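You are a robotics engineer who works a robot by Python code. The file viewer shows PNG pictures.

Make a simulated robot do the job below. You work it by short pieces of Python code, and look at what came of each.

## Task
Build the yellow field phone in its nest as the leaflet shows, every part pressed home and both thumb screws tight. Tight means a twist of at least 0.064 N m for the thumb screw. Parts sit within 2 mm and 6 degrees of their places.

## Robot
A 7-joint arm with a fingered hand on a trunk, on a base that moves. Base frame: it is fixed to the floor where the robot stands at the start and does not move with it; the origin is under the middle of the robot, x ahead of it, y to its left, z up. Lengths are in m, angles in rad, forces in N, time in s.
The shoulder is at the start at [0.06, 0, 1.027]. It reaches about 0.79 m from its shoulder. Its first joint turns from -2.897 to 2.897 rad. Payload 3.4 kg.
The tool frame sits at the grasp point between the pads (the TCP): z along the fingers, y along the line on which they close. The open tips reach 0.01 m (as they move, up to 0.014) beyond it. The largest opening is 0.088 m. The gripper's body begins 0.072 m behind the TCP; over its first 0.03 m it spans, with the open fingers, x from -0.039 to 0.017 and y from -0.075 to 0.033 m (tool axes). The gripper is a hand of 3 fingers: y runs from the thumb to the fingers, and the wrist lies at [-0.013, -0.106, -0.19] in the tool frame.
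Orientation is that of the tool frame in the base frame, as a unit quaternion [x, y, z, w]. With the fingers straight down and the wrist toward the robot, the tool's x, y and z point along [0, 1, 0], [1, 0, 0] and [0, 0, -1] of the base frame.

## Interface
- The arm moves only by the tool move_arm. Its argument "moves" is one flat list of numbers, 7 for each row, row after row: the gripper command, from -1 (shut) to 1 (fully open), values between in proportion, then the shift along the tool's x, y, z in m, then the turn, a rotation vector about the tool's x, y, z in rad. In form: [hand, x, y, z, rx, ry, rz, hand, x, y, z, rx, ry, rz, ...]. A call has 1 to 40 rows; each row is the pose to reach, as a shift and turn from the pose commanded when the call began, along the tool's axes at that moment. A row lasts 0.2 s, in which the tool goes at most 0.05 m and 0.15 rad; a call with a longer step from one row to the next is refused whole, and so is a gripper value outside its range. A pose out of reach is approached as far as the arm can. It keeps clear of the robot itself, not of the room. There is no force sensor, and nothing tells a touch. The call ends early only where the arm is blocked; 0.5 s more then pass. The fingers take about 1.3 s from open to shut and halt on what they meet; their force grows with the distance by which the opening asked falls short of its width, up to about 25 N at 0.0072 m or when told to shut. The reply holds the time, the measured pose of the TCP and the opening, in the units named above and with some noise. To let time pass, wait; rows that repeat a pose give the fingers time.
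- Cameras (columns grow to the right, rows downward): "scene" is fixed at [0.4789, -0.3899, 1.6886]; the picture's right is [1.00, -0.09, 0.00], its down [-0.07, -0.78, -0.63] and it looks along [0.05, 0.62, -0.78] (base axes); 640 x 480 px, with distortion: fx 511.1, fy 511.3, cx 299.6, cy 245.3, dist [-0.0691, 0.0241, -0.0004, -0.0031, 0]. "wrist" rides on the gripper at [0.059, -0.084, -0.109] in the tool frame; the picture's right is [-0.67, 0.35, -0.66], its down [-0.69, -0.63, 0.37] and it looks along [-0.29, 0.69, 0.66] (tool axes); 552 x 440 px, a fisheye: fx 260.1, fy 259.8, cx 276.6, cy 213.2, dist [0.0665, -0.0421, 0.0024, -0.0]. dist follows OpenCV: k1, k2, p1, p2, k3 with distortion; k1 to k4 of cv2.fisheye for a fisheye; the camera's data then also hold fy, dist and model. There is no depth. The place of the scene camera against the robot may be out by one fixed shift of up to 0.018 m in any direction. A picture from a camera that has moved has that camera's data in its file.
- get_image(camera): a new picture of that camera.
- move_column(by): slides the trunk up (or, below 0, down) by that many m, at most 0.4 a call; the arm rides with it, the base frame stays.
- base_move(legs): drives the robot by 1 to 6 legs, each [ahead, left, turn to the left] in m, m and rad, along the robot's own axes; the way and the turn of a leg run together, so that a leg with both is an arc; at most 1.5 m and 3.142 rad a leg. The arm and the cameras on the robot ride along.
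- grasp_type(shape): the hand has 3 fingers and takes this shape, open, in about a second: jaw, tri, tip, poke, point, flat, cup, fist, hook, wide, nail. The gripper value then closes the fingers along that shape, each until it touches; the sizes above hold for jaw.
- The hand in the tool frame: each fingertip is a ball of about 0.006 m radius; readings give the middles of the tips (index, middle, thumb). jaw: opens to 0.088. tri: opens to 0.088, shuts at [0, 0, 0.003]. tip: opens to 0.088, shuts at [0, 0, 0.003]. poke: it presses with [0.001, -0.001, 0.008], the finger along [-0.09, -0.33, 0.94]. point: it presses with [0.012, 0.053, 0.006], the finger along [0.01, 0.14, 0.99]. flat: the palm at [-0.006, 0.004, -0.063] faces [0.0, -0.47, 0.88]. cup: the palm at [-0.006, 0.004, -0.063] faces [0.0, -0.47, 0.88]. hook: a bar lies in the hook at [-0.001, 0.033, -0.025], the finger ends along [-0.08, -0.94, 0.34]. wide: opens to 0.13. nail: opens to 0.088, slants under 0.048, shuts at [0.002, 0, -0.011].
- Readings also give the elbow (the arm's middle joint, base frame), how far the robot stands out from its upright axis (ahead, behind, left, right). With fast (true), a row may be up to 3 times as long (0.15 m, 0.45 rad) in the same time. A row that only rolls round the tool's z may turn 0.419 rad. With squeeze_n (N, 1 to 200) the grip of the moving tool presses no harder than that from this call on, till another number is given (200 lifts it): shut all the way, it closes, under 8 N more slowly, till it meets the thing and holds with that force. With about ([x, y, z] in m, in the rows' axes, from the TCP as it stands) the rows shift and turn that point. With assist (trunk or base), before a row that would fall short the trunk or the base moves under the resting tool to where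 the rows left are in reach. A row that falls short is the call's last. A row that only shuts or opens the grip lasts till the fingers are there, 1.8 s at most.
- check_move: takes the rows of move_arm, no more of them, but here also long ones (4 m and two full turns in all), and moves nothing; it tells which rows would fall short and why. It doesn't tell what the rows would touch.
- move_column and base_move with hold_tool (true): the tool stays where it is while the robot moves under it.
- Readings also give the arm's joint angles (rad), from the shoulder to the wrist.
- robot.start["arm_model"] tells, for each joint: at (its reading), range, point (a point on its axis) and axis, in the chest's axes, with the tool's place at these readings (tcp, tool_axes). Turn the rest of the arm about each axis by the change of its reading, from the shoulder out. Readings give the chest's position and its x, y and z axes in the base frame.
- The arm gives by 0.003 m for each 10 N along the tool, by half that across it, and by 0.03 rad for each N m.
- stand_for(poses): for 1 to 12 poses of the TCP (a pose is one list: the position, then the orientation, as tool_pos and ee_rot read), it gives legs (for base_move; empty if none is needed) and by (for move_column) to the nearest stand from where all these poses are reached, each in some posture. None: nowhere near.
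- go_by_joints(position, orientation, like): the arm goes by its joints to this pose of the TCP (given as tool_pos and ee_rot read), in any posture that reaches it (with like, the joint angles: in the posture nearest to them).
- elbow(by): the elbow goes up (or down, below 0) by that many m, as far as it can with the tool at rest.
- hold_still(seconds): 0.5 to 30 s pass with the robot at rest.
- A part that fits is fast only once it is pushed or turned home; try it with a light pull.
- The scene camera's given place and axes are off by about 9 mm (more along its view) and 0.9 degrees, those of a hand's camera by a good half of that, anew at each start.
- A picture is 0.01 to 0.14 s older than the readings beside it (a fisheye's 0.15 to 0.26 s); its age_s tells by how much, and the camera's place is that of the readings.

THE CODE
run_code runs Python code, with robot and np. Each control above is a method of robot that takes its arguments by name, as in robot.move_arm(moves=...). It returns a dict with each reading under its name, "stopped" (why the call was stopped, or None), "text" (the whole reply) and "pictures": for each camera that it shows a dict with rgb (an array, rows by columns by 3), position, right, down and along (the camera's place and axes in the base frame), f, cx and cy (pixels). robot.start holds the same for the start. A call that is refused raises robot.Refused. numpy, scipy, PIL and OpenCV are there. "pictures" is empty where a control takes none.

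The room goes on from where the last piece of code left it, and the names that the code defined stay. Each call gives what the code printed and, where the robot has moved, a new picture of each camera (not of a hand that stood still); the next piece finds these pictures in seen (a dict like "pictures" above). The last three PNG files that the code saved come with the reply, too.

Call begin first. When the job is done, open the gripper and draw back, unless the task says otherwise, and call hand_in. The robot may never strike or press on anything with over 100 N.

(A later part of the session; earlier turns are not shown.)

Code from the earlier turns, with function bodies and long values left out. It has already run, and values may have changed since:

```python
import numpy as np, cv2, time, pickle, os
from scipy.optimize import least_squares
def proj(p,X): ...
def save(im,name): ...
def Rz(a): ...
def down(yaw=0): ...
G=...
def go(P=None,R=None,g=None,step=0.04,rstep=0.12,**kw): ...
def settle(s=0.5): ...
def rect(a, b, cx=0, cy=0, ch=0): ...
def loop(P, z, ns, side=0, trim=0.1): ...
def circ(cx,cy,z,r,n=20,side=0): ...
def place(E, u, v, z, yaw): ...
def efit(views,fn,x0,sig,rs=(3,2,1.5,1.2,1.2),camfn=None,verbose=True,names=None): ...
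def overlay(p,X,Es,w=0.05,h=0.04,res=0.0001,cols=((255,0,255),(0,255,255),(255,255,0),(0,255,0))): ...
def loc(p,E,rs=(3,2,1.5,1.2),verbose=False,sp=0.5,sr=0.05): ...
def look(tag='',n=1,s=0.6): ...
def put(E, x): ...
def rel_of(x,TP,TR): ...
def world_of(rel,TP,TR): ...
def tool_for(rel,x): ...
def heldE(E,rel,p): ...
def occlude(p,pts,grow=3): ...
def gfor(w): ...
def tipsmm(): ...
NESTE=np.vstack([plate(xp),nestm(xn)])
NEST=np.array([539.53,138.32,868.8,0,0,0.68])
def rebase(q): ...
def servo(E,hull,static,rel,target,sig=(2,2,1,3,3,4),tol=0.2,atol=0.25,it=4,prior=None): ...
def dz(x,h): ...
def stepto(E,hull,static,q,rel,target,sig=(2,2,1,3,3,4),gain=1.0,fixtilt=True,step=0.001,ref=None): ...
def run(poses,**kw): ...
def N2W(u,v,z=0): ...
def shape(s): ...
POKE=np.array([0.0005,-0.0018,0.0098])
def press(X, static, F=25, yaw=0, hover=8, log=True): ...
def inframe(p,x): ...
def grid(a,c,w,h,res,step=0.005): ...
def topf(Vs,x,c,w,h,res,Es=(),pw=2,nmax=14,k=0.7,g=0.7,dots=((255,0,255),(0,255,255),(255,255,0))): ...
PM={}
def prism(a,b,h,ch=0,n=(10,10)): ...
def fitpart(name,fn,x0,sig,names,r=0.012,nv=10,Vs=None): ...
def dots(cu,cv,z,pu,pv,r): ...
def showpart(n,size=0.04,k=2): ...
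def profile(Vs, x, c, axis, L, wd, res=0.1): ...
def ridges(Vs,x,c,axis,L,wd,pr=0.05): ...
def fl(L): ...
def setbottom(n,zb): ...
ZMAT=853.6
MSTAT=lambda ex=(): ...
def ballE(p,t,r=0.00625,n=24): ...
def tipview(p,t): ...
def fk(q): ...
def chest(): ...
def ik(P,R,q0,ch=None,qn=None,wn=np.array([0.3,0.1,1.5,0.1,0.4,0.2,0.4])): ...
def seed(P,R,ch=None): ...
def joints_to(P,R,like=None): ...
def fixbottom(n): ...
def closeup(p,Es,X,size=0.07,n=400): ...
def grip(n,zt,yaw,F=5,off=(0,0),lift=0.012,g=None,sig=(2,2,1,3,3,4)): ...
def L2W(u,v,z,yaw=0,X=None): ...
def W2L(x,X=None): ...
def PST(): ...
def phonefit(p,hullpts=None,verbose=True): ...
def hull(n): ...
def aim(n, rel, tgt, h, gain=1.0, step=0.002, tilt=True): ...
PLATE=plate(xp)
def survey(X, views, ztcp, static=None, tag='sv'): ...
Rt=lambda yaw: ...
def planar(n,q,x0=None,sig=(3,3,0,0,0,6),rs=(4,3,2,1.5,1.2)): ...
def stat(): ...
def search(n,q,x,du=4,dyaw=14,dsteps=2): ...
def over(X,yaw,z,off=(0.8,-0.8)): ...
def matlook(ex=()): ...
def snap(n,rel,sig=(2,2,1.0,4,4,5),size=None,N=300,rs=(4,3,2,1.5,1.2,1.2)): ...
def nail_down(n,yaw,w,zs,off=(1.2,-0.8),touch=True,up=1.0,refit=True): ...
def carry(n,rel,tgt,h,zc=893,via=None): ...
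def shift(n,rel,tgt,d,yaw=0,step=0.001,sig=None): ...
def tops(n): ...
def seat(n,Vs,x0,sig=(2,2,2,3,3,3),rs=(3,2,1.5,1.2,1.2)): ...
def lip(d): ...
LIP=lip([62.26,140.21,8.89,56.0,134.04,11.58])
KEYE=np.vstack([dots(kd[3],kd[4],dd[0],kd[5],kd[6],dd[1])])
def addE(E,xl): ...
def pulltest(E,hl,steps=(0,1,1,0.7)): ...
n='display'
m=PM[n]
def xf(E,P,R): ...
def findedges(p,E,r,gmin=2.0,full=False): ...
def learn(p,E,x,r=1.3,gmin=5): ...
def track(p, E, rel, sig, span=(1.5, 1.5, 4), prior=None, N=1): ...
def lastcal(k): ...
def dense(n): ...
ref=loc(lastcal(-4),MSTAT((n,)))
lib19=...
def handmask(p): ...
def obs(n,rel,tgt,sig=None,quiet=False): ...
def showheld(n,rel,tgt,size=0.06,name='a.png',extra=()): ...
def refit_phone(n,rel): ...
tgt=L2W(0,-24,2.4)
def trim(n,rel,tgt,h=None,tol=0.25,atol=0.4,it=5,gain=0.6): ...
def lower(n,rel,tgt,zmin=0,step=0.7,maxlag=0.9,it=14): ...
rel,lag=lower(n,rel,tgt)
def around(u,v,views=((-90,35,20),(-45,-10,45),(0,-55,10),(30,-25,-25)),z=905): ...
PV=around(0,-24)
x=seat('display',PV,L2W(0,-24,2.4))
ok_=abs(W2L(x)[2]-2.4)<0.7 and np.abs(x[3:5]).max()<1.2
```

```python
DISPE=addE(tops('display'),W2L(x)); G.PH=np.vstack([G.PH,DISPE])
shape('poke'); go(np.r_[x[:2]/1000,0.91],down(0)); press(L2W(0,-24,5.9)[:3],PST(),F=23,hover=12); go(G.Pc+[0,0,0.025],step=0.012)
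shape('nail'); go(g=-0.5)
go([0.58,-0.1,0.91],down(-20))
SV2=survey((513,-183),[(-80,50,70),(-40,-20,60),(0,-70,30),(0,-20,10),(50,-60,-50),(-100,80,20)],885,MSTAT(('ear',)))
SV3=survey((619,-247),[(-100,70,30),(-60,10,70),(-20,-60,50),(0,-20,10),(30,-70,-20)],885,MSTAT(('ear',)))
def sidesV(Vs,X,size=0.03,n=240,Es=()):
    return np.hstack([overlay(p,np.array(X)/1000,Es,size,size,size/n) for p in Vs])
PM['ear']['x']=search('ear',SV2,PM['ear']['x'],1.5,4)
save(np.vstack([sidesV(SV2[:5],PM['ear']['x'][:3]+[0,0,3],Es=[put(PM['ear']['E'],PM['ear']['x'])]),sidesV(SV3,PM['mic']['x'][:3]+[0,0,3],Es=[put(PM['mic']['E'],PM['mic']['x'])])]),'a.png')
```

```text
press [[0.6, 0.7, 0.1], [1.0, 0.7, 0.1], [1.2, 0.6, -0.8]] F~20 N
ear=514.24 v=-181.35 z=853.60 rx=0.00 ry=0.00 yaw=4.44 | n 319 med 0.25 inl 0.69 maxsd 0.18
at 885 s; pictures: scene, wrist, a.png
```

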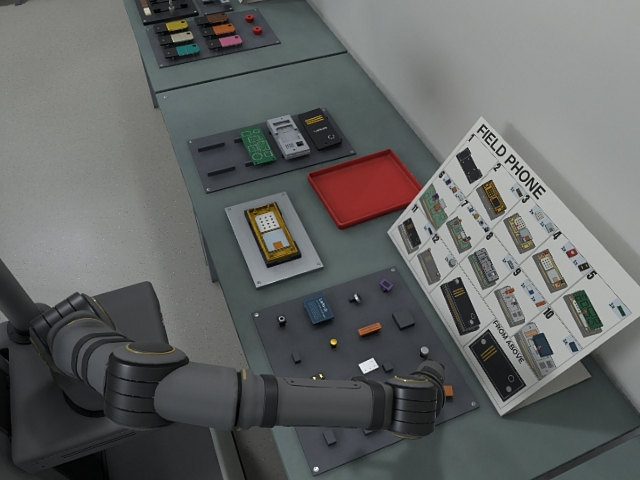

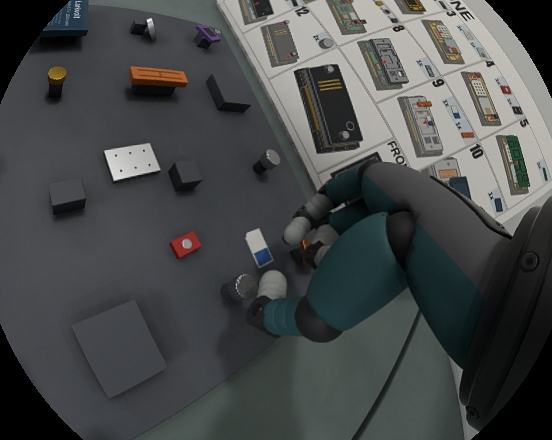

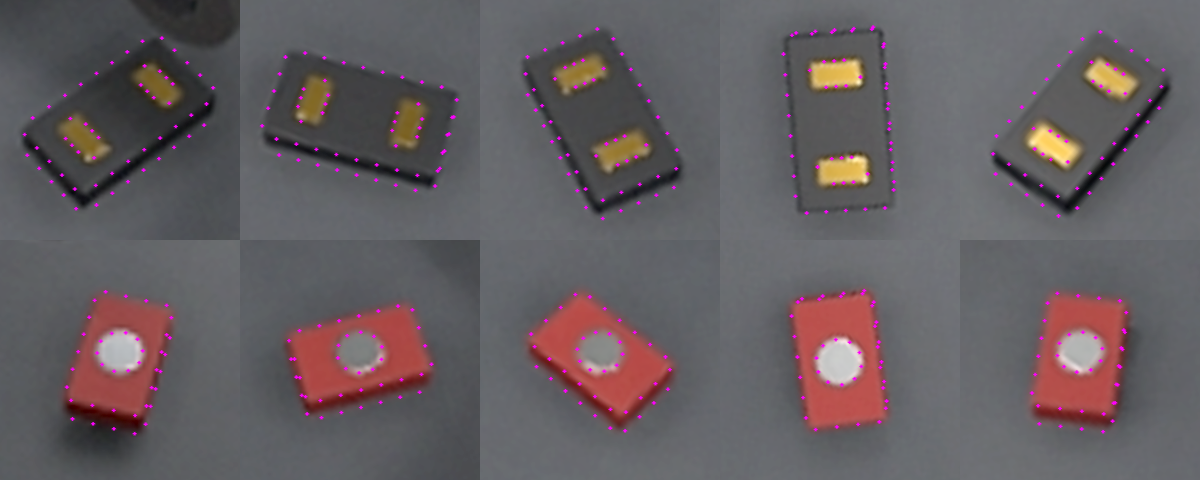

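```python
def prism(a,b,h,ch=0,sp=1.3):
    P=rect(a,b,ch=ch); 
    ns=G.ns if getattr(G,'ns',None) else 8
    return np.vstack([loop(P,h,ns,0),loop(P,0,ns,1)])
def fitp(name,fn,x0,sig,names,Vs,ns=None,hidx=2):
    G.ns=ns; print(name,end=': ')
    x=efit(Vs,lambda x:place(fn(x[4:]),*x[:4]),x0,sig,rs=(2.5,2,1.5,1.2,1.2),names='u v z yaw '+names)
    PM[name]=dict(E=fn(x[4:]),x=np.r_[x[:3],0,0,x[3]],d=x[4:],h=x[4+hidx],L=Vs); G.ns=None; return x
fitp('mic',lambda d:np.vstack([prism(d[0],d[1],d[2]),circ(0,0,d[4],d[3],16)]),[619.4,-247.7,854.8,7.5,16,10,3.6,2.9,4],[3,3,1,5]+[2]*5,'a b h r zr',SV3,[7,11])
fitp('ear',lambda d:np.vstack([prism(d[0],d[1],d[2])]+[loop(rect(d[4],d[5],s*d[3],0),d[6],[4,2],0,0.25) for s in(1,-1)]),[514.2,-181.4,854.8,4.4,22,11.6,3.6,6,3.2,6,4],[3,3,1,5]+[2]*7,'a b h p a2 b2 zg',SV2,[8,15])
print('pockets',fl(ridges(PV,G.XS,(0,-58,4.4),'v',24,14)),fl(ridges(PV,G.XS,(0,-58,4.4),'u',34,8)))
print('pockets',fl(ridges(PV,G.XS,(0,60,4.4),'v',20,10)),fl(ridges(PV,G.XS,(0,60,4.4),'u',24,6)))
```

```text
mic: u=619.41 v=-247.74 z=854.96 yaw=7.89 a=15.83 b=9.72 h=3.58 r=2.87 zr=3.72 | n 350 med 0.14 inl 0.88 maxsd 0.22
ear: u=514.26 v=-181.40 z=855.24 yaw=4.32 a=22.12 b=12.29 h=3.24 p=5.99 a2=3.21 b2=6.07 zg=3.53 | n 557 med 0.21 inl 0.75 maxsd 0.13
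pockets [(-47.4, 0.28), (-49.2, 0.09), (-51.4, 0.14), (-52.8, 0.03), (-63.0, 0.05), (-65.2, 0.11), (-68.6, 0.07)] [(12.0, 0.11), (9.8, 0.05), (-10.0, 0.04), (-12.0, 0.11)]
pockets [(65.8, 0.34), (63.2, 0.14), (54.2, 0.24), (51.4, 0.32)] [(9.2, 0.2), (7.0, 0.09), (-8.8, 0.15), (-11.0, 0.07)]
at 885 s; pictures: none, as the robot has not moved
```

```python
lib20=r'''
def hsnap(n,rel,sig,prior=None,multi=True,span=(1.5,1.5,5)):
    m=PM[n]; p=look(s=0.5); rel=track(p,m['L_'],rel,sig,span,prior); f=G.fit
    print(G.last['time_s'],G.gap,'rel',rel.round(1),'n%d i%.2f'%(f['n'],f['inl']))
    G.T.append(closeup(p,[heldE(m['L_'],rel,p)],p['TP']+p['TR']@[0,0,-0.003 if p['shape']=='nail' else 0.004],m.get('sz',0.035),300)); G.p_=p; return rel
def pick_nail(n,yaw,w,zs,up=1.0,F=5,touch=True,off=(1.5,-0.8),lift=6,wait=2):
    m=PM[n]; rel0=nail_down(n,yaw,w,zs,off=off,touch=touch,up=up)
    ref=loc(lastcal(-1),MSTAT((n,)))
    m['x']=efit([ref],lambda x:put(m['E'],x),m['x'],(0.15,0.15,0,0,0,0.4),rs=(1.5,1.2),verbose=False)
    m['L_']=learn(ref,m['E'],m['x']); rel0=rel_of(m['x'],ref['TP'],ref['TR']); G.T=[closeup(ref,[put(m['L_'],m['x'])],ref['TP']+ref['TR']@[0,0,-0.003],m.get('sz',0.035),300)]
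    go(g=-1,squeeze_n=F); rel=hsnap(n,rel0,(2,2,0.15,1.5,1.5,6)); m['anchor']=(rel[0],rel[2]); m['n0']=G.fit['n']
    go(G.Pc+[0,0,lift/1000],step=0.003); rel=hsnap(n,rel,(0.3,2,0.5,3,3,4),m['anchor'])
    if wait: settle(wait); rel=hsnap(n,rel,(0.3,2,0.5,3,3,4),m['anchor'])
    save(np.hstack(G.T),'a.png'); return rel
'''
open('lib20.py','w').write(lib20); exec(lib20)
go([0.55,-0.18,0.91],down(-85))
n='ear'; m=PM[n]
rel=pick_nail(n,m['x'][5]-90,19,ZMAT,up=0.8,F=4)
def droptest(n,rel,h=7,w=None):
    m=PM[n]; X=m['x'].copy(); q=loc(G.p_,MSTAT((n,))); rebase(q); go(*tool_for(rel,dz(X,h)),step=0.003,rstep=0.02)
    rel=hsnap(n,rel,(0.3,2,0.5,3,3,4),m['anchor']); q=loc(G.p_,MSTAT((n,))); w0=world_of(rel,q['TP'],q['TR']); print('held at',(w0-X).round(2))
    go(g=gfor(w/1000)); settle(0.5); go(G.Pc+[0,0,0.015],step=0.005)
    Vs=survey(X[:2],[(-90,40,30),(-50,-15,50),(-20,-40,10)],885,MSTAT((n,)))
    x=search(n,Vs,np.r_[w0[:2],X[2],0,0,w0[5]],1.5,6); print('landed - held',(x-w0).round(2)); m['x']=x
droptest(n,rel,7,15)
```

```text
ear=514.30 v=-181.78 z=855.24 rx=0.00 ry=0.00 yaw=3.45 | n 62 med 0.20 inl 0.76 maxsd 0.53
touch 850.5 lag 0.6
TCP [ 512.9 -182.7  851. ] rel0 [-0.8  1.5  4.2  0.2 -0.3 89.1] [[1.5, 16.1, -9.3], [1.4, -15.4, -11.3]]
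899.4 0.0077 rel [-2.6  1.9  4.2 -0.5 -1.5 89.9] n48 i0.88
900.8 0.0058 rel [-2.8  2.   3.9 -5.6  2.6 86.8] n40 i0.80
903.3 0.0058 rel [-2.7  2.5  3.8 -6.6  5.9 83.8] n43 i0.86
906.3 0.0052 rel [-2.7  2.6  4.  -9.4  4.9 86. ] n40 i0.60
held at [-0.63  0.51  7.12 -1.55  2.41  1.71]
ear=511.84 v=-181.33 z=855.24 rx=0.00 ry=0.00 yaw=9.85 | n 271 med 0.19 inl 0.81 maxsd 0.17
landed - held [-2.   -0.24 -7.12  1.55 -2.41  4.75]
at 915 s; pictures: scene, wrist, a.png
```

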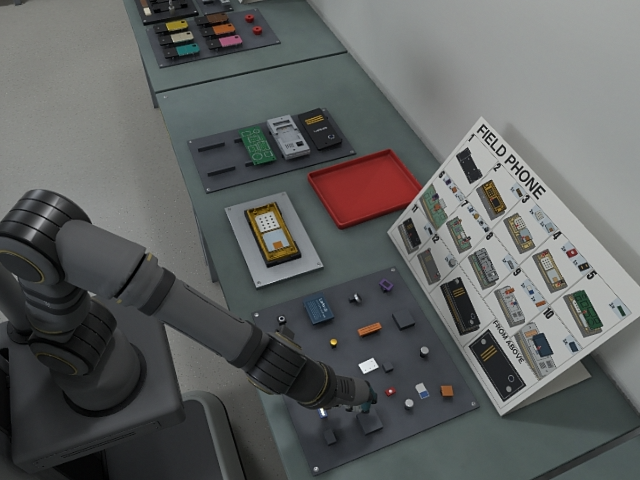

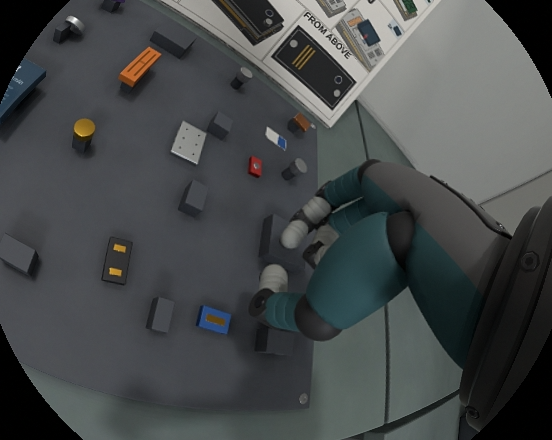

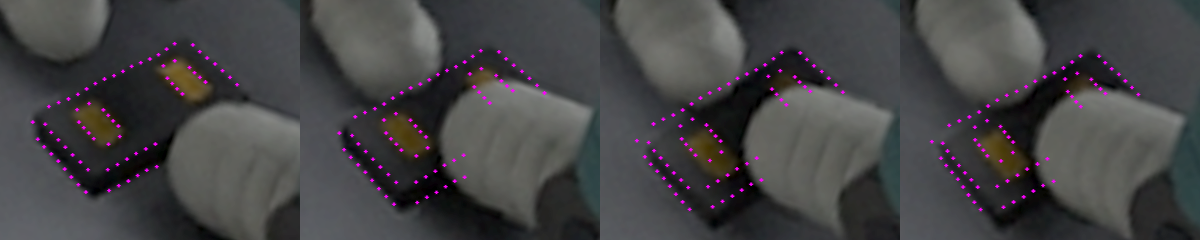

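```python
lib21=r'''
def pick_nail(n,yaw,w,zs,up=1.0,F=5,touch=True,off=(1.5,-0.8),lift=6,wait=2,gw=None):
    m=PM[n]; rel0=nail_down(n,yaw,w,zs,off=off,touch=touch,up=up)
    ref=loc(lastcal(-1),MSTAT((n,)))
    m['x']=efit([ref],lambda x:put(m['E'],x),m['x'],(0.15,0.15,0,0,0,0.4),rs=(1.5,1.2),verbose=False)
    m['L_']=learn(ref,m['E'],m['x']); rel0=rel_of(m['x'],ref['TP'],ref['TR']); G.T=[closeup(ref,[put(m['L_'],m['x'])],ref['TP']+ref['TR']@[0,0,-0.003],m.get('sz',0.035),300)]
    go(g=-1 if gw is None else gfor(gw/1000),squeeze_n=F); rel=hsnap(n,rel0,(2,2,0.15,1.5,1.5,6)); m['anchor']=(rel[0],rel[2]); m['n0']=G.fit['n']; print(tipsmm()[::2])
    go(G.Pc+[0,0,lift/1000],step=0.003); rel=hsnap(n,rel,(0.3,2,0.5,3,3,4),m['anchor'])
    if wait: settle(wait); rel=hsnap(n,rel,(0.3,2,0.5,3,3,4),m['anchor'])
    save(np.hstack(G.T),'a.png'); return rel
'''
open('lib21.py','w').write(lib21); exec(lib21)
go([0.53,-0.18,0.90],down(-85))
rel=pick_nail(n,m['x'][5]-90,17,ZMAT,up=1.9,F=2,off=(1.8,-1.8),gw=4.5)
droptest(n,rel,7,12)
```

```text
ear=511.76 v=-181.51 z=855.24 rx=0.00 ry=0.00 yaw=8.99 | n 59 med 0.18 inl 0.86 maxsd 0.57
touch 850.6 lag 0.7
TCP [ 511.2 -183.2  852.6] rel0 [-1.6  0.8  2.6 -0.2 -0.1 89.6] [[1.9, 14.2, -9.7], [2.3, -15.1, -11.6]]
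927.6 0.007 rel [-3.2  1.1  2.6 -0.2 -0.1 91. ] n49 i0.88
[[3.0, 7.0, -10.7], [2.7, -13.5, -12.3]]
928.9 0.007 rel [-3.3  0.9  2.4 -4.1 -0.3 92.3] n50 i0.88
931.4 0.0063 rel [-3.2  1.3  2.3 -4.8 -1.9 89. ] n48 i0.92
933.4 0.0063 rel [-3.2  1.3  2.2 -6.2 -2.8 88.7] n48 i0.88
held at [ 0.4  -0.26  7.02 -0.94  1.13 -0.16]
ear=510.76 v=-182.03 z=855.24 rx=0.00 ry=0.00 yaw=10.94 | n 271 med 0.22 inl 0.78 maxsd 0.17
landed - held [-1.52 -0.6  -7.02  0.94 -1.13  1.97]
at 942 s; pictures: scene, wrist, a.png
```

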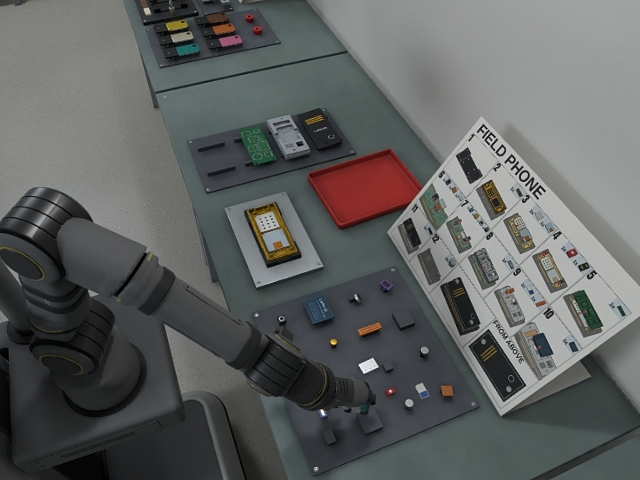

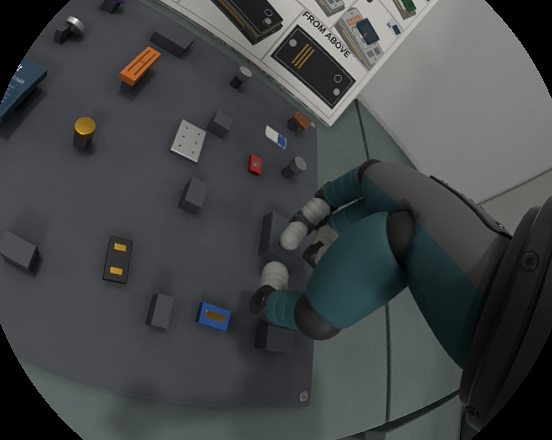

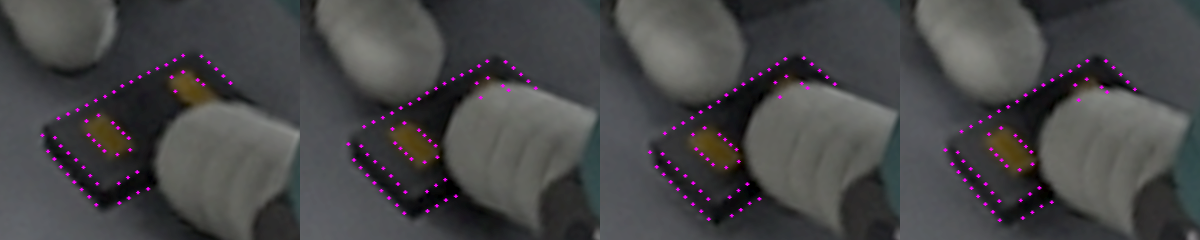

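```python
for k in range(2):
    go([0.53,-0.18,0.90],down(-85))
    rel=pick_nail(n,m['x'][5]-90,16,ZMAT,up=1.7,F=2,off=(2.2,-2.6),gw=4.5,wait=0)
    m['x'][5]=3
    droptest(n,rel,6,10)
os.remove('a.png')
```

```text
ear=510.74 v=-182.13 z=855.24 rx=0.00 ry=0.00 yaw=10.56 | n 58 med 0.16 inl 0.81 maxsd 0.61
touch 850.3 lag 0.4
TCP [ 509.2 -184.3  851.5] rel0 [-1.8  1.9  3.7  0.1  0.1 89.8] [[2.4, 14.4, -9.7], [1.8, -14.9, -10.5]]
954.3 0.0067 rel [-2.5  2.4  3.7 -0.3 -1.8 91.5] n49 i0.92
[[2.1, 8.2, -9.8], [1.9, -13.2, -12.0]]
955.7 0.0063 rel [-2.8  2.3  3.1 -2.7 -6.9 92.5] n54 i0.93
959.0 0.0063 rel [-2.7  2.3  2.9 -3.6 -7.7 92.9] n57 i0.84
held at [ 0.19 -0.64  6.17 -0.68  0.75  0.6 ]
ear=510.35 v=-182.89 z=855.24 rx=0.00 ry=0.00 yaw=0.24 | n 279 med 0.24 inl 0.70 maxsd 0.18
landed - held [-0.71 -0.14 -6.17  0.68 -0.75 -3.36]
ear=510.43 v=-182.64 z=855.24 rx=0.00 ry=0.00 yaw=0.18 | n 61 med 0.17 inl 0.79 maxsd 0.54
touch 850.5 lag 0.6
TCP [ 508.9 -185.2  852.4] rel0 [-2.6  1.6  2.8  0.3 -0.1 90. ] [[1.5, 13.9, -10.7], [1.8, -14.0, -11.2]]
980.0 0.0077 rel [-2.9  1.8  2.8  0.3 -0.1 91.1] n45 i0.84
[[2.7, 8.1, -10.6], [2.1, -11.9, -12.8]]
981.4 0.0077 rel [-3.   1.6  2.5 -3.  -1.7 90.4] n42 i0.83
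983.1 0.0077 rel [-2.9  1.7  2.4 -2.5 -2.9 91.3] n46 i0.76
held at [ 0.28 -0.04  5.93 -1.19 -0.75  0.66]
ear=509.33 v=-182.66 z=855.24 rx=0.00 ry=0.00 yaw=2.73 | n 279 med 0.22 inl 0.77 maxsd 0.18
landed - held [-1.53  0.12 -5.93  1.19  0.75 -0.93]
at 992 s; pictures: scene, wrist
```

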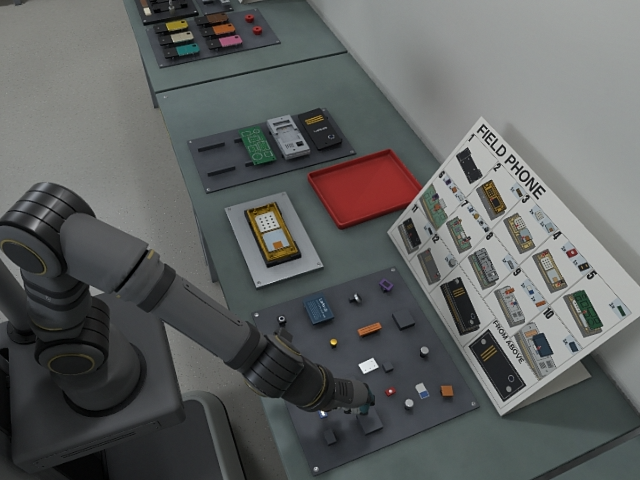

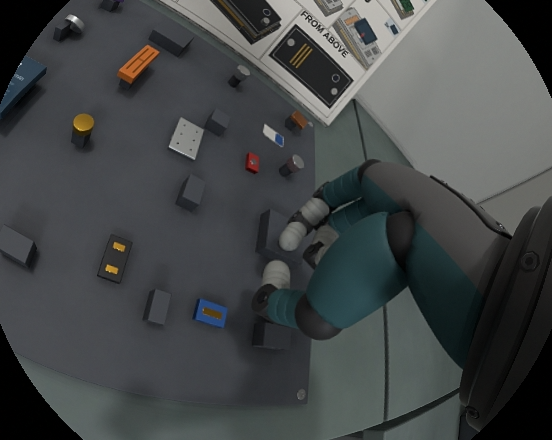

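```python
go([0.53,-0.18,0.90],down(-87))
rel=pick_nail(n,m['x'][5]-90,16,ZMAT,up=1.7,F=2,off=(2.2,-2.6),gw=4.5,wait=1.5); m['gone']=True
tgt=L2W(1.2,-58.1,3.1); carry(n,rel,tgt,18)
refit_phone(n,rel); tgt=L2W(1.2,-58.1,3.1)
rel=obs(n,rel,tgt); assert abs(G.d[:2]).max()<5; rebase(G.q_)
rel=aim(n,rel,tgt,11,step=0.004); rel=aim(n,rel,tgt,9,0.7); rel=trim(n,rel,tgt,atol=1.0,tol=0.35)
rel,lag=lower(n,rel,tgt,step=0.9,maxlag=1.1)
a=showheld(n,rel,tgt,0.05); save(np.hstack([G.T[-1],cv2.resize(a,(320,240))]),'a.png')
```

```text
ear=509.43 v=-182.76 z=855.24 rx=0.00 ry=0.00 yaw=2.58 | n 61 med 0.19 inl 0.74 maxsd 0.56
touch 850.3 lag 0.4
TCP [ 506.2 -185.3  851.5] rel0 [-2.4  3.3  3.8  0.2  0.3 89.7] [[1.9, 13.9, -10.1], [1.6, -15.3, -11.3]]
1004.0 0.0082 rel [-2.6  3.5  3.8  0.5  0.3 91.5] n46 i0.89
[[2.5, 7.4, -9.7], [1.7, -11.8, -12.0]]
1005.4 0.007 rel [-3.   3.4  2.8 -3.7 -1.5 92.3] n53 i0.94
1007.4 0.007 rel [-3.   3.3  2.8 -4.2 -1.8 92. ] n53 i0.91
phone [-0.59  0.04  0.    0.    0.    0.25] n 210 inl 0.64
rel [-3.1  3.3  3.  -4.3 -2.  92.3] n53 i0.79 loc n285 i0.65 | off [-1.11  0.99 19.67 -0.67  0.18  0.27] lag [-1.1  0.5 -1.6] 0.007
rel [-3.1  3.6  3.  -3.8 -2.  93.1] n48 i0.77 loc n273 i0.61 | off [ 0.33 -0.02 10.54 -0.13 -0.63  0.55] lag [ 0.1 -0.  -0.5] 0.007
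rel [-2.8  3.8  3.4 -3.9 -3.9 96. ] n47 i0.68 loc n272 i0.63 | off [ 0.11 -0.15  9.39 -1.75  0.26  2.89] lag [-0.1  0.2 -0.5] 0.007
rel [-2.8  3.7  3.4 -5.  -3.2 96.4] n45 i0.71 loc n265 i0.66 | off [ 0.68 -0.46  9.36 -1.11  1.41  1.04] lag [ 0.7 -0.2 -0.5] 0.007
rel [-2.8  3.7  3.5 -5.3 -3.8 96.9] n50 i0.66 loc n271 i0.64 | off [-0.29  0.11  9.78 -1.75  1.67  0.98] lag [ 0.1  0.1 -0.2] 0.007
rel [-3.   3.7  3.3 -4.  -5.1 93.6] n45 i0.87 loc n259 i0.67 | off [ 0.09 -0.16  8.42 -3.09  0.42 -2.34] lag [ 0.3 -0.4 -0.5] 0.0071
rel [-2.8  4.   3.7 -3.1 -8.4 94.5] n45 i0.78 loc n267 i0.68 | off [ 0.01  0.32  8.76 -6.45 -0.18 -1.6 ] lag [0.1 0.3 0.4] 0.0071
rel [ -2.8   3.9   3.7  -3.3 -11.5  95. ] n51 i0.55 loc n260 i0.67 | off [-0.07 -0.08  8.19 -9.59  0.38 -1.14] lag [ 0.1 -0.   0.7] 0.0078
rel [ -3.    3.9   3.5  -2.8 -13.4  93.9] n46 i0.59 loc n257 i0.67 | off [ -0.03  -0.16   7.69 -11.55   0.04  -2.33] lag [ 0.1 -0.3  1.3] 0.0078
at 1025 s; pictures: scene, wrist, a.png
```

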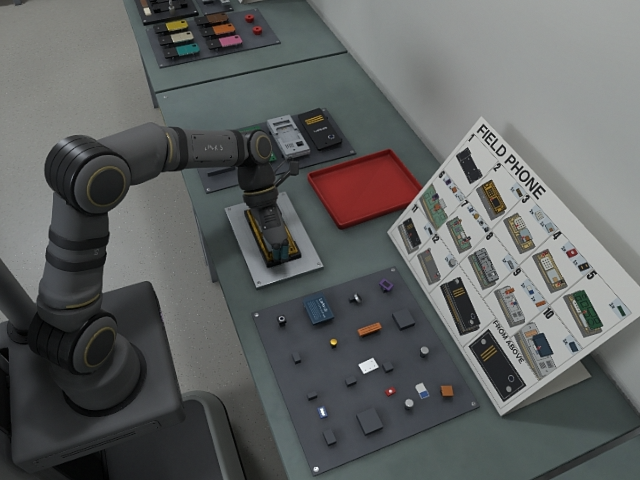

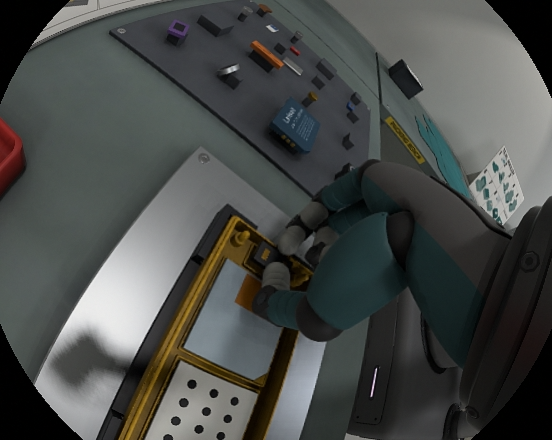

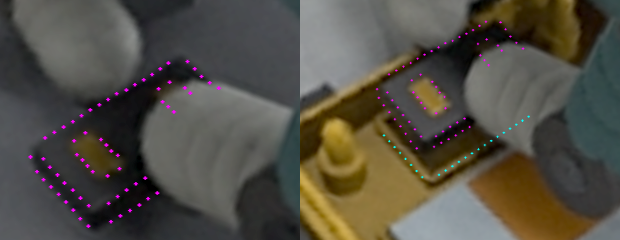

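```python
m['anchor']=(-3.0,3.0)
rel=shift(n,rel,tgt,[0,0,1.6],sig=(0.3,2,0.4,4,6,4))
p=look(n=3); q=loc(occlude(p,heldE(hull(n),rel,p)[:,:3]),np.vstack([PLATE,put(LIP,G.XS)]),verbose=True)
pk=put(loop(rect(24,13.8,0,-58.3),4.4,[10,16]),G.XS)
X=tgt[:3]/1000+[0,0,0.005]
save(np.hstack([overlay(q,X,[],0.05,0.045,0.05/600),overlay(q,X,[heldE(m['L_'],rel,q),pk,put(LIP,G.XS)],0.05,0.045,0.05/600)]),'a.png')
```

```text
rel [ -3.    3.8   3.1  -3.3 -11.1  92.5] n48 i0.73 loc n263 i0.62 | off [ 0.12  0.21  7.65 -9.15  0.3  -3.72] lag [0.3 0.1 0. ] 0.0079
du=-0.12 dv=0.43 dz=-0.08 ru=0.03 rv=-0.08 rz=-0.04 | n 138 med 0.32 inl 0.63 maxsd 0.10
at 1027 s; pictures: scene, wrist, a.png
```

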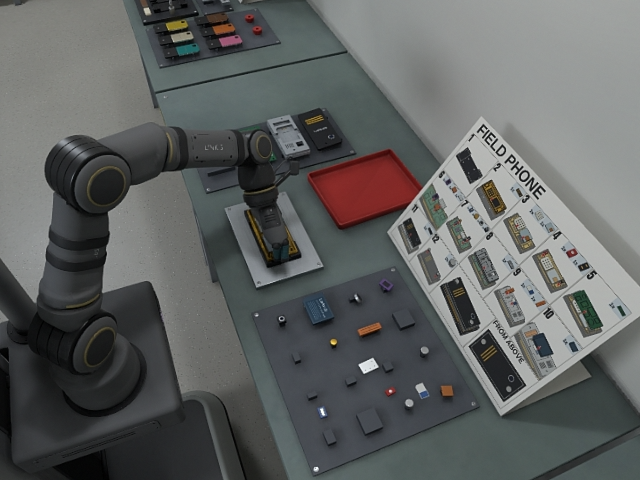

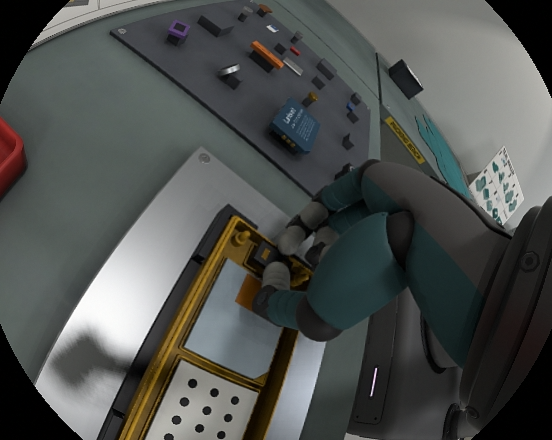

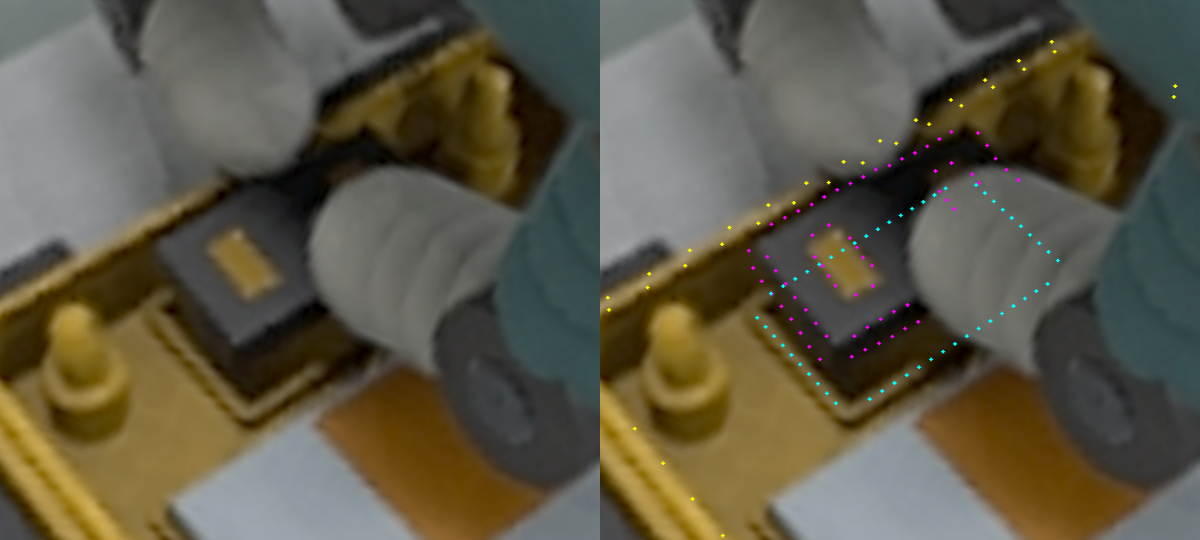

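```python
def ov2uv(p,X,xy,w,h,res):
    X=np.array(X,float); d=X-p['position']; d/=np.linalg.norm(d); ex=np.cross(d,[0,0,1.]); ex/=np.linalg.norm(ex); ey=np.cross(d,ex)
    nx=int(round(w/res)); ny=int(round(h/res)); xy=np.array(xy,float)
    return proj(p,X+(xy[:,:1]-(nx-1)/2)*res*ex+(xy[:,1:]-(ny-1)/2)*res*ey)
uv=ov2uv(q,X,[(158,242),(236,344),(366,130),(242,264)],0.05,0.045,0.05/600)
pts=np.array([[11,-6,3.2],[11,6,3.2],[-11,-6,3.2],[6,0,3.5]])
def f(y):
    W=put(np.c_[pts,np.zeros((4,6))],world_of(y,q['TP'],q['TR']))[:,:3]
    return np.r_[((proj(q,W)-uv)/0.4).ravel(),(y[0]+2.9)/0.4,(y[2]-3)/0.7,(y[3]+3.5)/3,(y[4]+5)/6]
s=least_squares(f,rel); print(s.x.round(2),s.fun.round(1),(world_of(s.x,q['TP'],q['TR'])-tgt).round(2)); print(tipsmm())
```

```text
[-2.92  3.36  2.27 -2.05 -3.99 93.97] [-1.5 -2.2 -0.   0.4  0.5  0.8  1.2  0.9 -0.  -1.   0.5  0.2] [-0.18  0.4   7.06 -2.18 -1.65 -1.97]
[[3.1, 7.8, -11.4], [-7.3, -3.6, -42.9], [1.7, -13.2, -11.4]]
at 1027 s; pictures: none, as the robot has not moved
```

```python
rel=shift(n,rel,tgt,[0,-0.15,0],2.3,sig=(0.3,2,0.4,4,6,4))
go(g=gfor(0.0105)); settle(0.6); go(G.Pc+[0,0,0.004],step=0.002); go(G.Pc+[0,0,0.02],step=0.008)
G.PH=np.vstack([LIP,addE(KEYE,[-0.01,28.32,1.86,0.33,-0.19,0.16])])
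PV=around(0,-55,((-90,30,35),(-50,-10,50),(0,-50,20),(20,-20,-10)),z=900); x=seat('ear',PV,L2W(0,-58.3,3.3),sig=(2,2,2,8,8,6),rs=(4,3,2,1.5,1.2))
def report(n,PV,x,size=0.04):
    save(np.hstack([overlay(p,x[:3]/1000+[0,0,0.002],[put(tops(n),x)],size,size,size/300) for p in PV[:4]]),'a.png')
report(n,PV,x)
```

```text
rel [ -2.8   3.6   3.2  -5.7 -10.1  94.3] n56 i0.64 loc n269 i0.64 | off [-0.35 -0.13  7.94 -7.91  2.49  0.05] lag [-0.   0.   0.3] 0.0075
phone [-0.41  0.36  0.    0.    0.    0.06] 0.76
ear in phone [  0.1  -58.52   3.65 -12.94   0.08  -0.41] n278 i0.63 sd [0.03 0.05 0.08 0.96 0.54 0.2 ]
at 1041 s; pictures: scene, wrist, a.png
```

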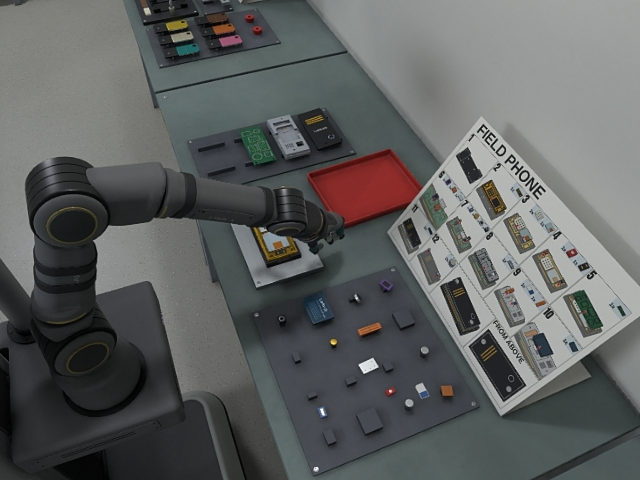

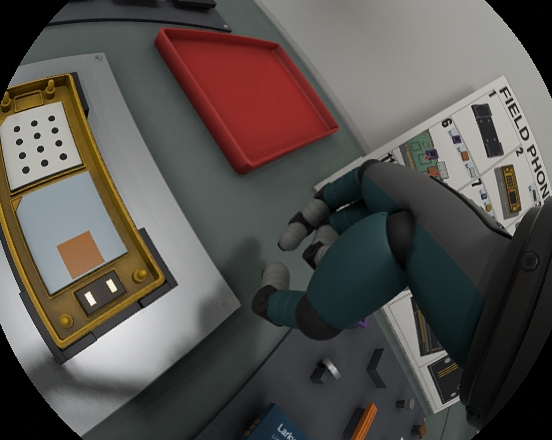

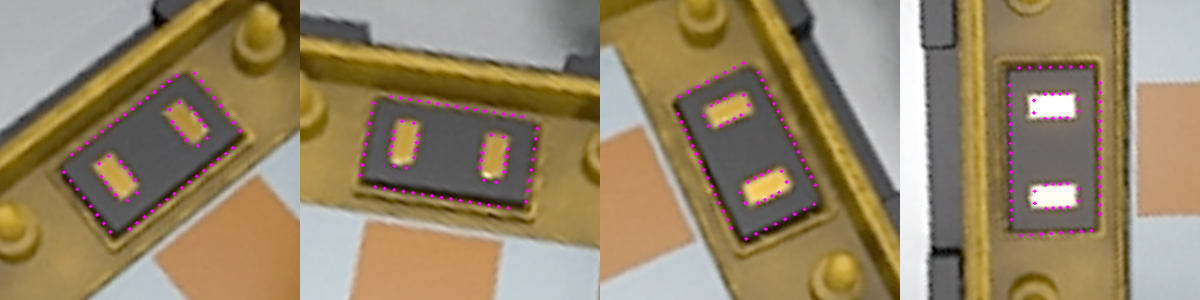

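```python
def PK(X,yaw=0): return np.array(X[:3])/1000+Rz(yaw)@POKE
def pk_state(X,yaw=0):
    p=look('poke',s=0.5); q=loc(p,PST()); G.q_=q; c=W2L(np.r_[(q['TP']-Rz(yaw)@POKE)*1000,0,0,0])[:3]; print('tip at',c.round(2),'lag',((q['TP']-G.Pc)*1000).round(1)); return c
shape('poke'); go(PK(L2W(0,-58.5,35)),down(0)); go(PK(L2W(0,-58.5,14)),step=0.008); pk_state(None); rebase(G.q_)
go(PK(L2W(0,-58.5,8.5)),step=0.002); pk_state(None)
go(PK(L2W(0,-58.5,6.3)),step=0.001); pk_state(None)
go(PK(L2W(0,-56.8,6.0)),step=0.0005); pk_state(None)
go(PK(L2W(0,-57.5,4.5)),step=0.001); pk_state(None)
go(PK(L2W(0,-58,2.0)),step=0.001); pk_state(None)
go(PK(L2W(0,-58,9)),step=0.003); go(PK(L2W(0,-58,35)),step=0.01)
PV=around(0,-55,((0,-50,20),(-50,-10,50),(-90,30,35),(-110,50,0)),z=905); x=seat('ear',PV,L2W(0,-58.3,2.8),sig=(2,2,2,8,8,6),rs=(3,2,1.5,1.2)); report(n,PV,x)
```

```text
tip at [ -0.01 -58.25  13.17] lag [-0.   0.3 -0.8]
tip at [  0.7  -58.72   9.17] lag [ 0.7 -0.2  0.7]
tip at [  0.41 -58.75   7.13] lag [ 0.4 -0.2  0.8]
tip at [  0.39 -57.29   6.91] lag [ 0.4 -0.5  0.9]
tip at [  0.37 -57.92   6.  ] lag [ 0.4 -0.4  1.5]
tip at [ -0.54 -57.69   5.58] lag [-0.5  0.3  3.6]
phone [0.21 0.17 0.   0.   0.   0.12] 0.79
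ear in phone [  0.31 -58.65   3.36  -6.16  -0.38   1.11] n269 i0.58 sd [0.03 0.07 0.07 1.29 0.5  0.24]
at 1064 s; pictures: scene, wrist, a.png
```

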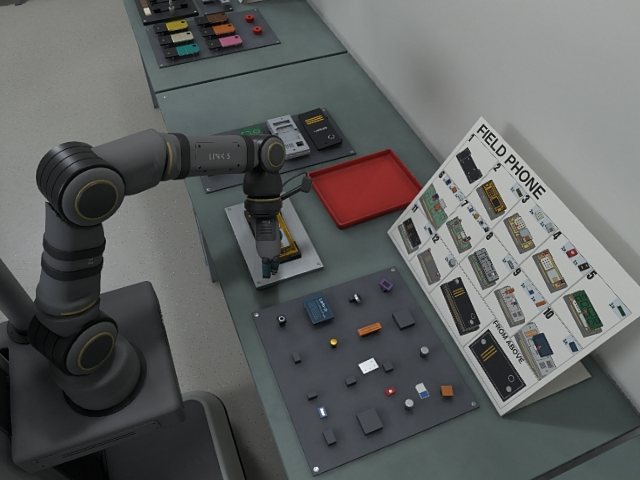

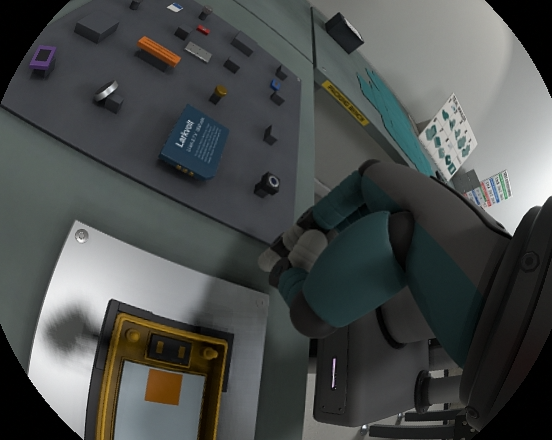

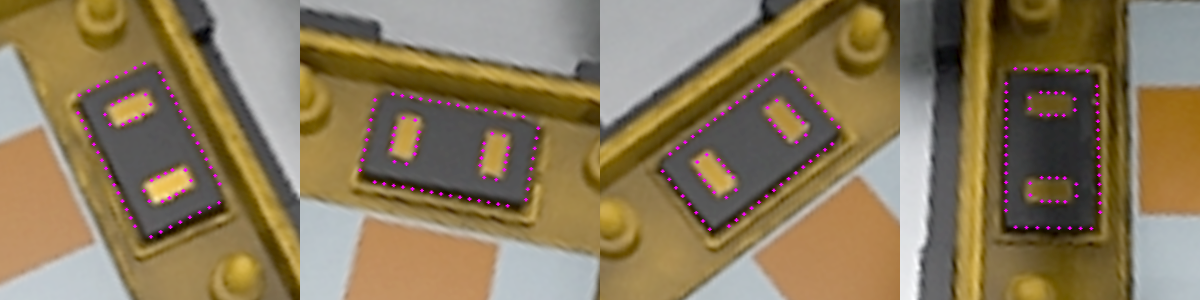

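```python
def tops(n):
    m=PM[n]; E=m['E']; T=E[np.abs(E[:,6:9]).sum(1)==0].copy(); B=E[np.abs(E[:,6:9]).sum(1)>0]
    for e in T:
        k=np.abs(B[:,:2]-e[:2]).sum(1)<1e-6
        if k.any(): e[6:9]=-B[k][0,6:9]
    return T
go(PK(L2W(0,-58,35)),down(0)); press(L2W(0,-58.3,6.3)[:3],PST(),F=23,hover=10); go(G.Pc+[0,0,0.025],step=0.012)
PV=around(0,-55,((0,-50,20),(-50,-10,50),(-90,40,35),(20,-40,-15),(70,-10,-35)),z=905); x=seat('ear',PV,L2W(0,-58.3,3.2),sig=(2,2,2,8,8,6),rs=(2,1.5,1.2))
xd=seat('display',PV,L2W(0,-23.7,1.3),rs=(2,1.5,1.2))
G.PH=np.vstack([G.PH,addE(tops('display'),W2L(xd))]); SEATED=dict(ear=W2L(x),display=W2L(xd))
go([0.58,0.0,0.92],down(-40)); n='mic'; m=PM[n]; shape('nail'); go([0.61,-0.23,0.90],down(-82),g=-0.6)
rel=pick_nail(n,m['x'][5]-90,14,ZMAT,up=1.9,F=2,off=(2.4,-2.4),gw=2.5,wait=1.5)
```

```text
press [[-0.3, -0.8, -0.1], [0.0, -0.7, -0.4], [-0.2, -0.5, -0.7]] F~21 N
phone [-0.23  0.21  0.    0.    0.   -0.13] 0.78
ear in phone [ -0.17 -58.39   3.     2.5   -1.55   0.14] n251 i0.76 sd [0.03 0.04 0.06 0.91 0.49 0.2 ]
display in phone [  0.3  -23.93   1.13  -1.17  -0.37  -0.15] n444 i0.80 sd [0.02 0.02 0.04 0.17 0.19 0.06]
mic=619.70 v=-247.60 z=854.96 rx=0.00 ry=0.00 yaw=6.84 | n 59 med 0.08 inl 0.80 maxsd 0.64
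touch 850.3 lag 0.4
TCP [ 617.8 -251.2  852.6] rel0 [-3.3  2.3  2.3  0.1 -0.1 89.1] [[2.3, 13.2, -9.7], [1.6, -13.9, -12.2]]
1109.8 0.0048 rel [-2.7  2.4  2.3 -0.6  0.3 92.4] n35 i0.80
[[2.7, 7.5, -10.2], [1.9, -11.9, -11.5]]
1111.1 0.0046 rel [-2.8  2.1  2.1 -3.9  1.3 92.8] n33 i0.79
1113.1 0.0046 rel [-2.8  2.2  2.1 -3.7  2.2 93.4] n34 i0.82
at 1113 s; pictures: scene, wrist, a.png
```

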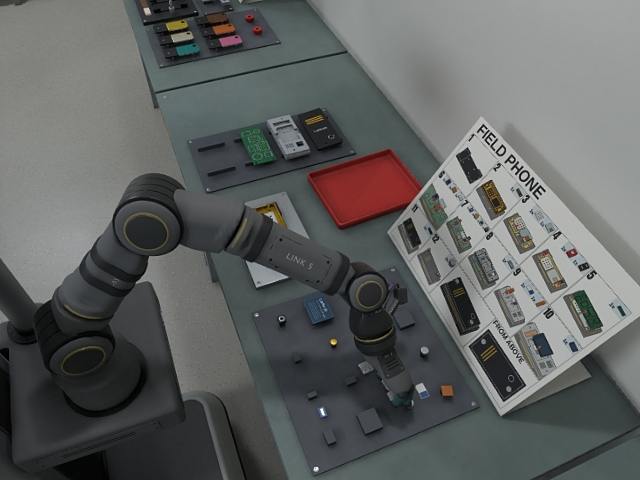

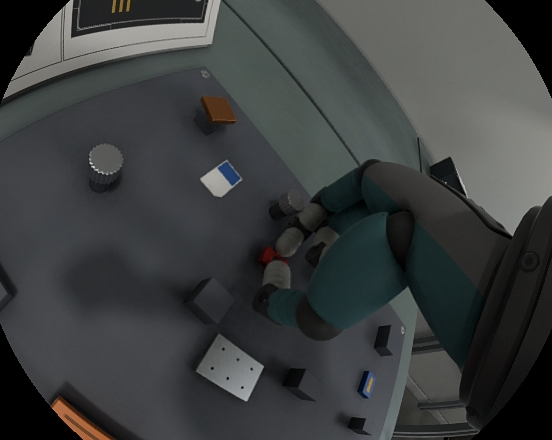

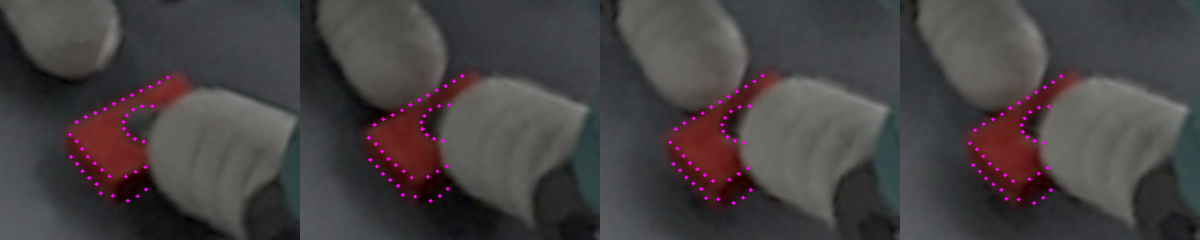

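```python
m['gone']=True; m['sig']=(0.3,2,0.4,1.5,1.5,2)
tgt=L2W(1.2,60.1,3.0); carry(n,rel,tgt,18)
refit_phone(n,rel); tgt=L2W(1.2,60.1,3.0)
rel=obs(n,rel,tgt); assert abs(G.d[:2]).max()<5; rebase(G.q_)
rel=aim(n,rel,tgt,11,step=0.004); rel=aim(n,rel,tgt,9,0.7); rel=trim(n,rel,tgt,atol=1.2,tol=0.35,it=3)
rel,lag=lower(n,rel,tgt,step=0.8,maxlag=0.8,zmin=5)
pk=put(loop(rect(18,12,0,60),4.4,[10,16]),G.XS)
a=showheld(n,rel,tgt,0.045,extra=[pk])
```

```text
phone [-0.31 -0.15  0.    0.    0.   -0.22] n 183 inl 0.63
rel [-3.   2.4  1.9 -5.3  0.9 92.8] n28 i0.57 loc n268 i0.70 | off [ 0.23  1.06 20.38 -1.47  1.56 -0.77] lag [ 0.1  0.5 -0.7] 0.0046
rel [-3.   2.3  1.9 -5.5 -0.1 91.3] n30 i0.70 loc n256 i0.63 | off [-0.09 -0.74 11.42 -0.83  0.37 -1.41] lag [-0.1 -0.7  0.5] 0.0046
rel [-3.   2.5  1.9 -5.3 -0.9 92.2] n29 i0.72 loc n240 i0.65 | off [ 0.59  0.09  8.32 -0.73 -0.13  0.79] lag [ 0.4 -0.4 -0.2] 0.0046
rel [-3.   2.4  1.8 -5.2 -1.2 90. ] n30 i0.63 loc n248 i0.65 | off [-0.17  0.2   8.77 -1.11 -0.33 -1.88] lag [ 0.1 -0.3  0.3] 0.0046
rel [-3.   2.4  1.9 -5.1 -2.1 90.1] n30 i0.60 loc n240 i0.65 | off [-0.34 -0.04  8.91 -2.09 -0.45 -0.57] lag [-0.2 -0.4  0.3] 0.0046
rel [-3.   2.5  1.8 -4.6 -2.1 91.1] n30 i0.67 loc n237 i0.65 | off [ 0.07 -0.25  8.35 -2.19 -0.89  0.43] lag [ 0.  -0.6  0.7] 0.0046
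rel [-2.8  2.5  2.1 -5.2 -2.5 93.5] n34 i0.68 loc n236 i0.67 | off [ 0.04  0.03  6.94 -2.5  -0.28  2.86] lag [-0.  -0.3 -0.2] 0.0046
rel [-2.8  2.5  2.1 -5.8 -2.6 93.9] n31 i0.61 loc n235 i0.69 | off [ 0.19 -0.27  6.8  -2.67  0.3   3.26] lag [ 0.2 -0.5  0.4] 0.0046
rel [-2.7  2.6  2.2 -5.6 -1.6 92.8] n33 i0.67 loc n236 i0.67 | off [-0.09 -0.15  6.46 -1.59  0.06  2.13] lag [-0.1 -0.4  0.8] 0.005
rel [-2.7  2.6  2.2 -5.3 -1.  92.7] n30 i0.70 loc n236 i0.69 | off [ 0.07 -0.04  6.44 -0.92 -0.23  2.14] lag [-0.  -0.3  1.6] 0.0053
at 1135 s; pictures: scene, wrist, a.png
```

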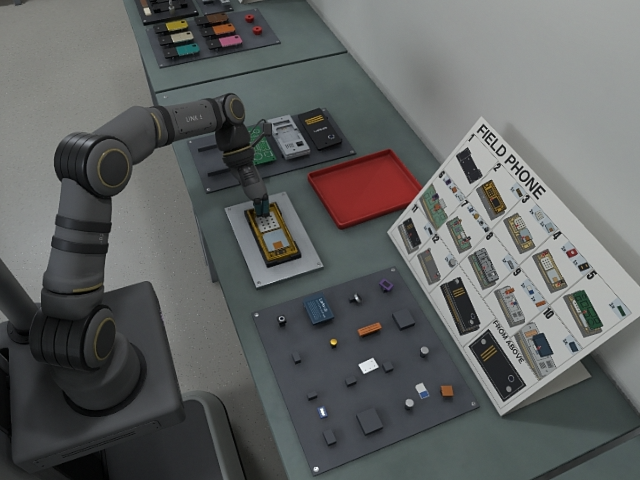

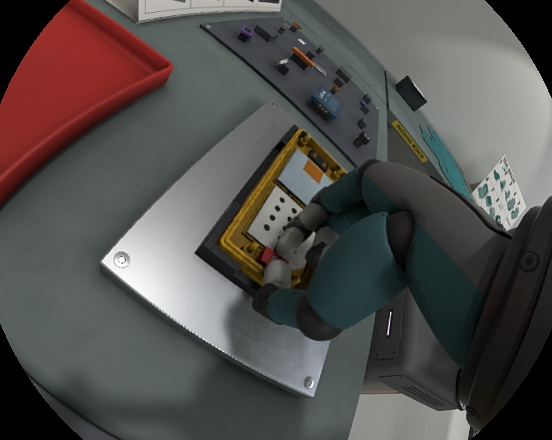

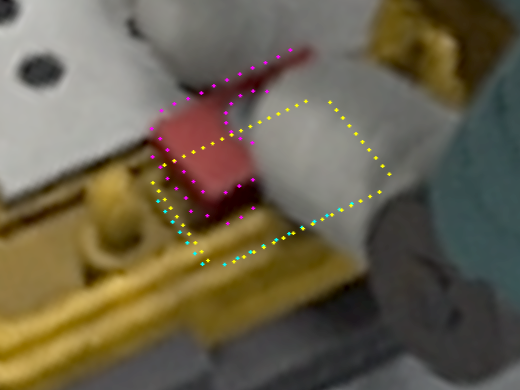

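```python
rel=shift(n,rel,tgt,[0,0,1.2],-1.5)
go(g=gfor(0.0085)); settle(0.6); go(G.Pc+[0,0,0.004],step=0.002); go(G.Pc+[0,0,0.02],step=0.008)
PV=around(0,60,((-90,30,20),(-40,-15,10),(0,-50,0),(50,-30,-40),(80,0,-55)),z=903); x=seat('mic',PV,L2W(0,60,3.2),sig=(2,2,2,8,8,6),rs=(4,3,2,1.5,1.2)); report(n,PV[1:],x,0.035)
```

```text
rel [-2.9  2.6  2.1 -5.4 -0.8 92.9] n30 i0.70 loc n237 i0.65 | off [-0.47 -0.29  6.24 -0.84 -0.23  0.85] lag [-0.5 -0.8  0.3] 0.0048
phone [-0.29  0.2   0.    0.    0.   -0.1 ] 0.69
mic in phone [-1.   59.79  4.86  2.44 -4.58  2.05] n171 i0.60 sd [0.07 0.1  0.09 1.63 1.2  0.5 ]
at 1152 s; pictures: scene, wrist, a.png
```

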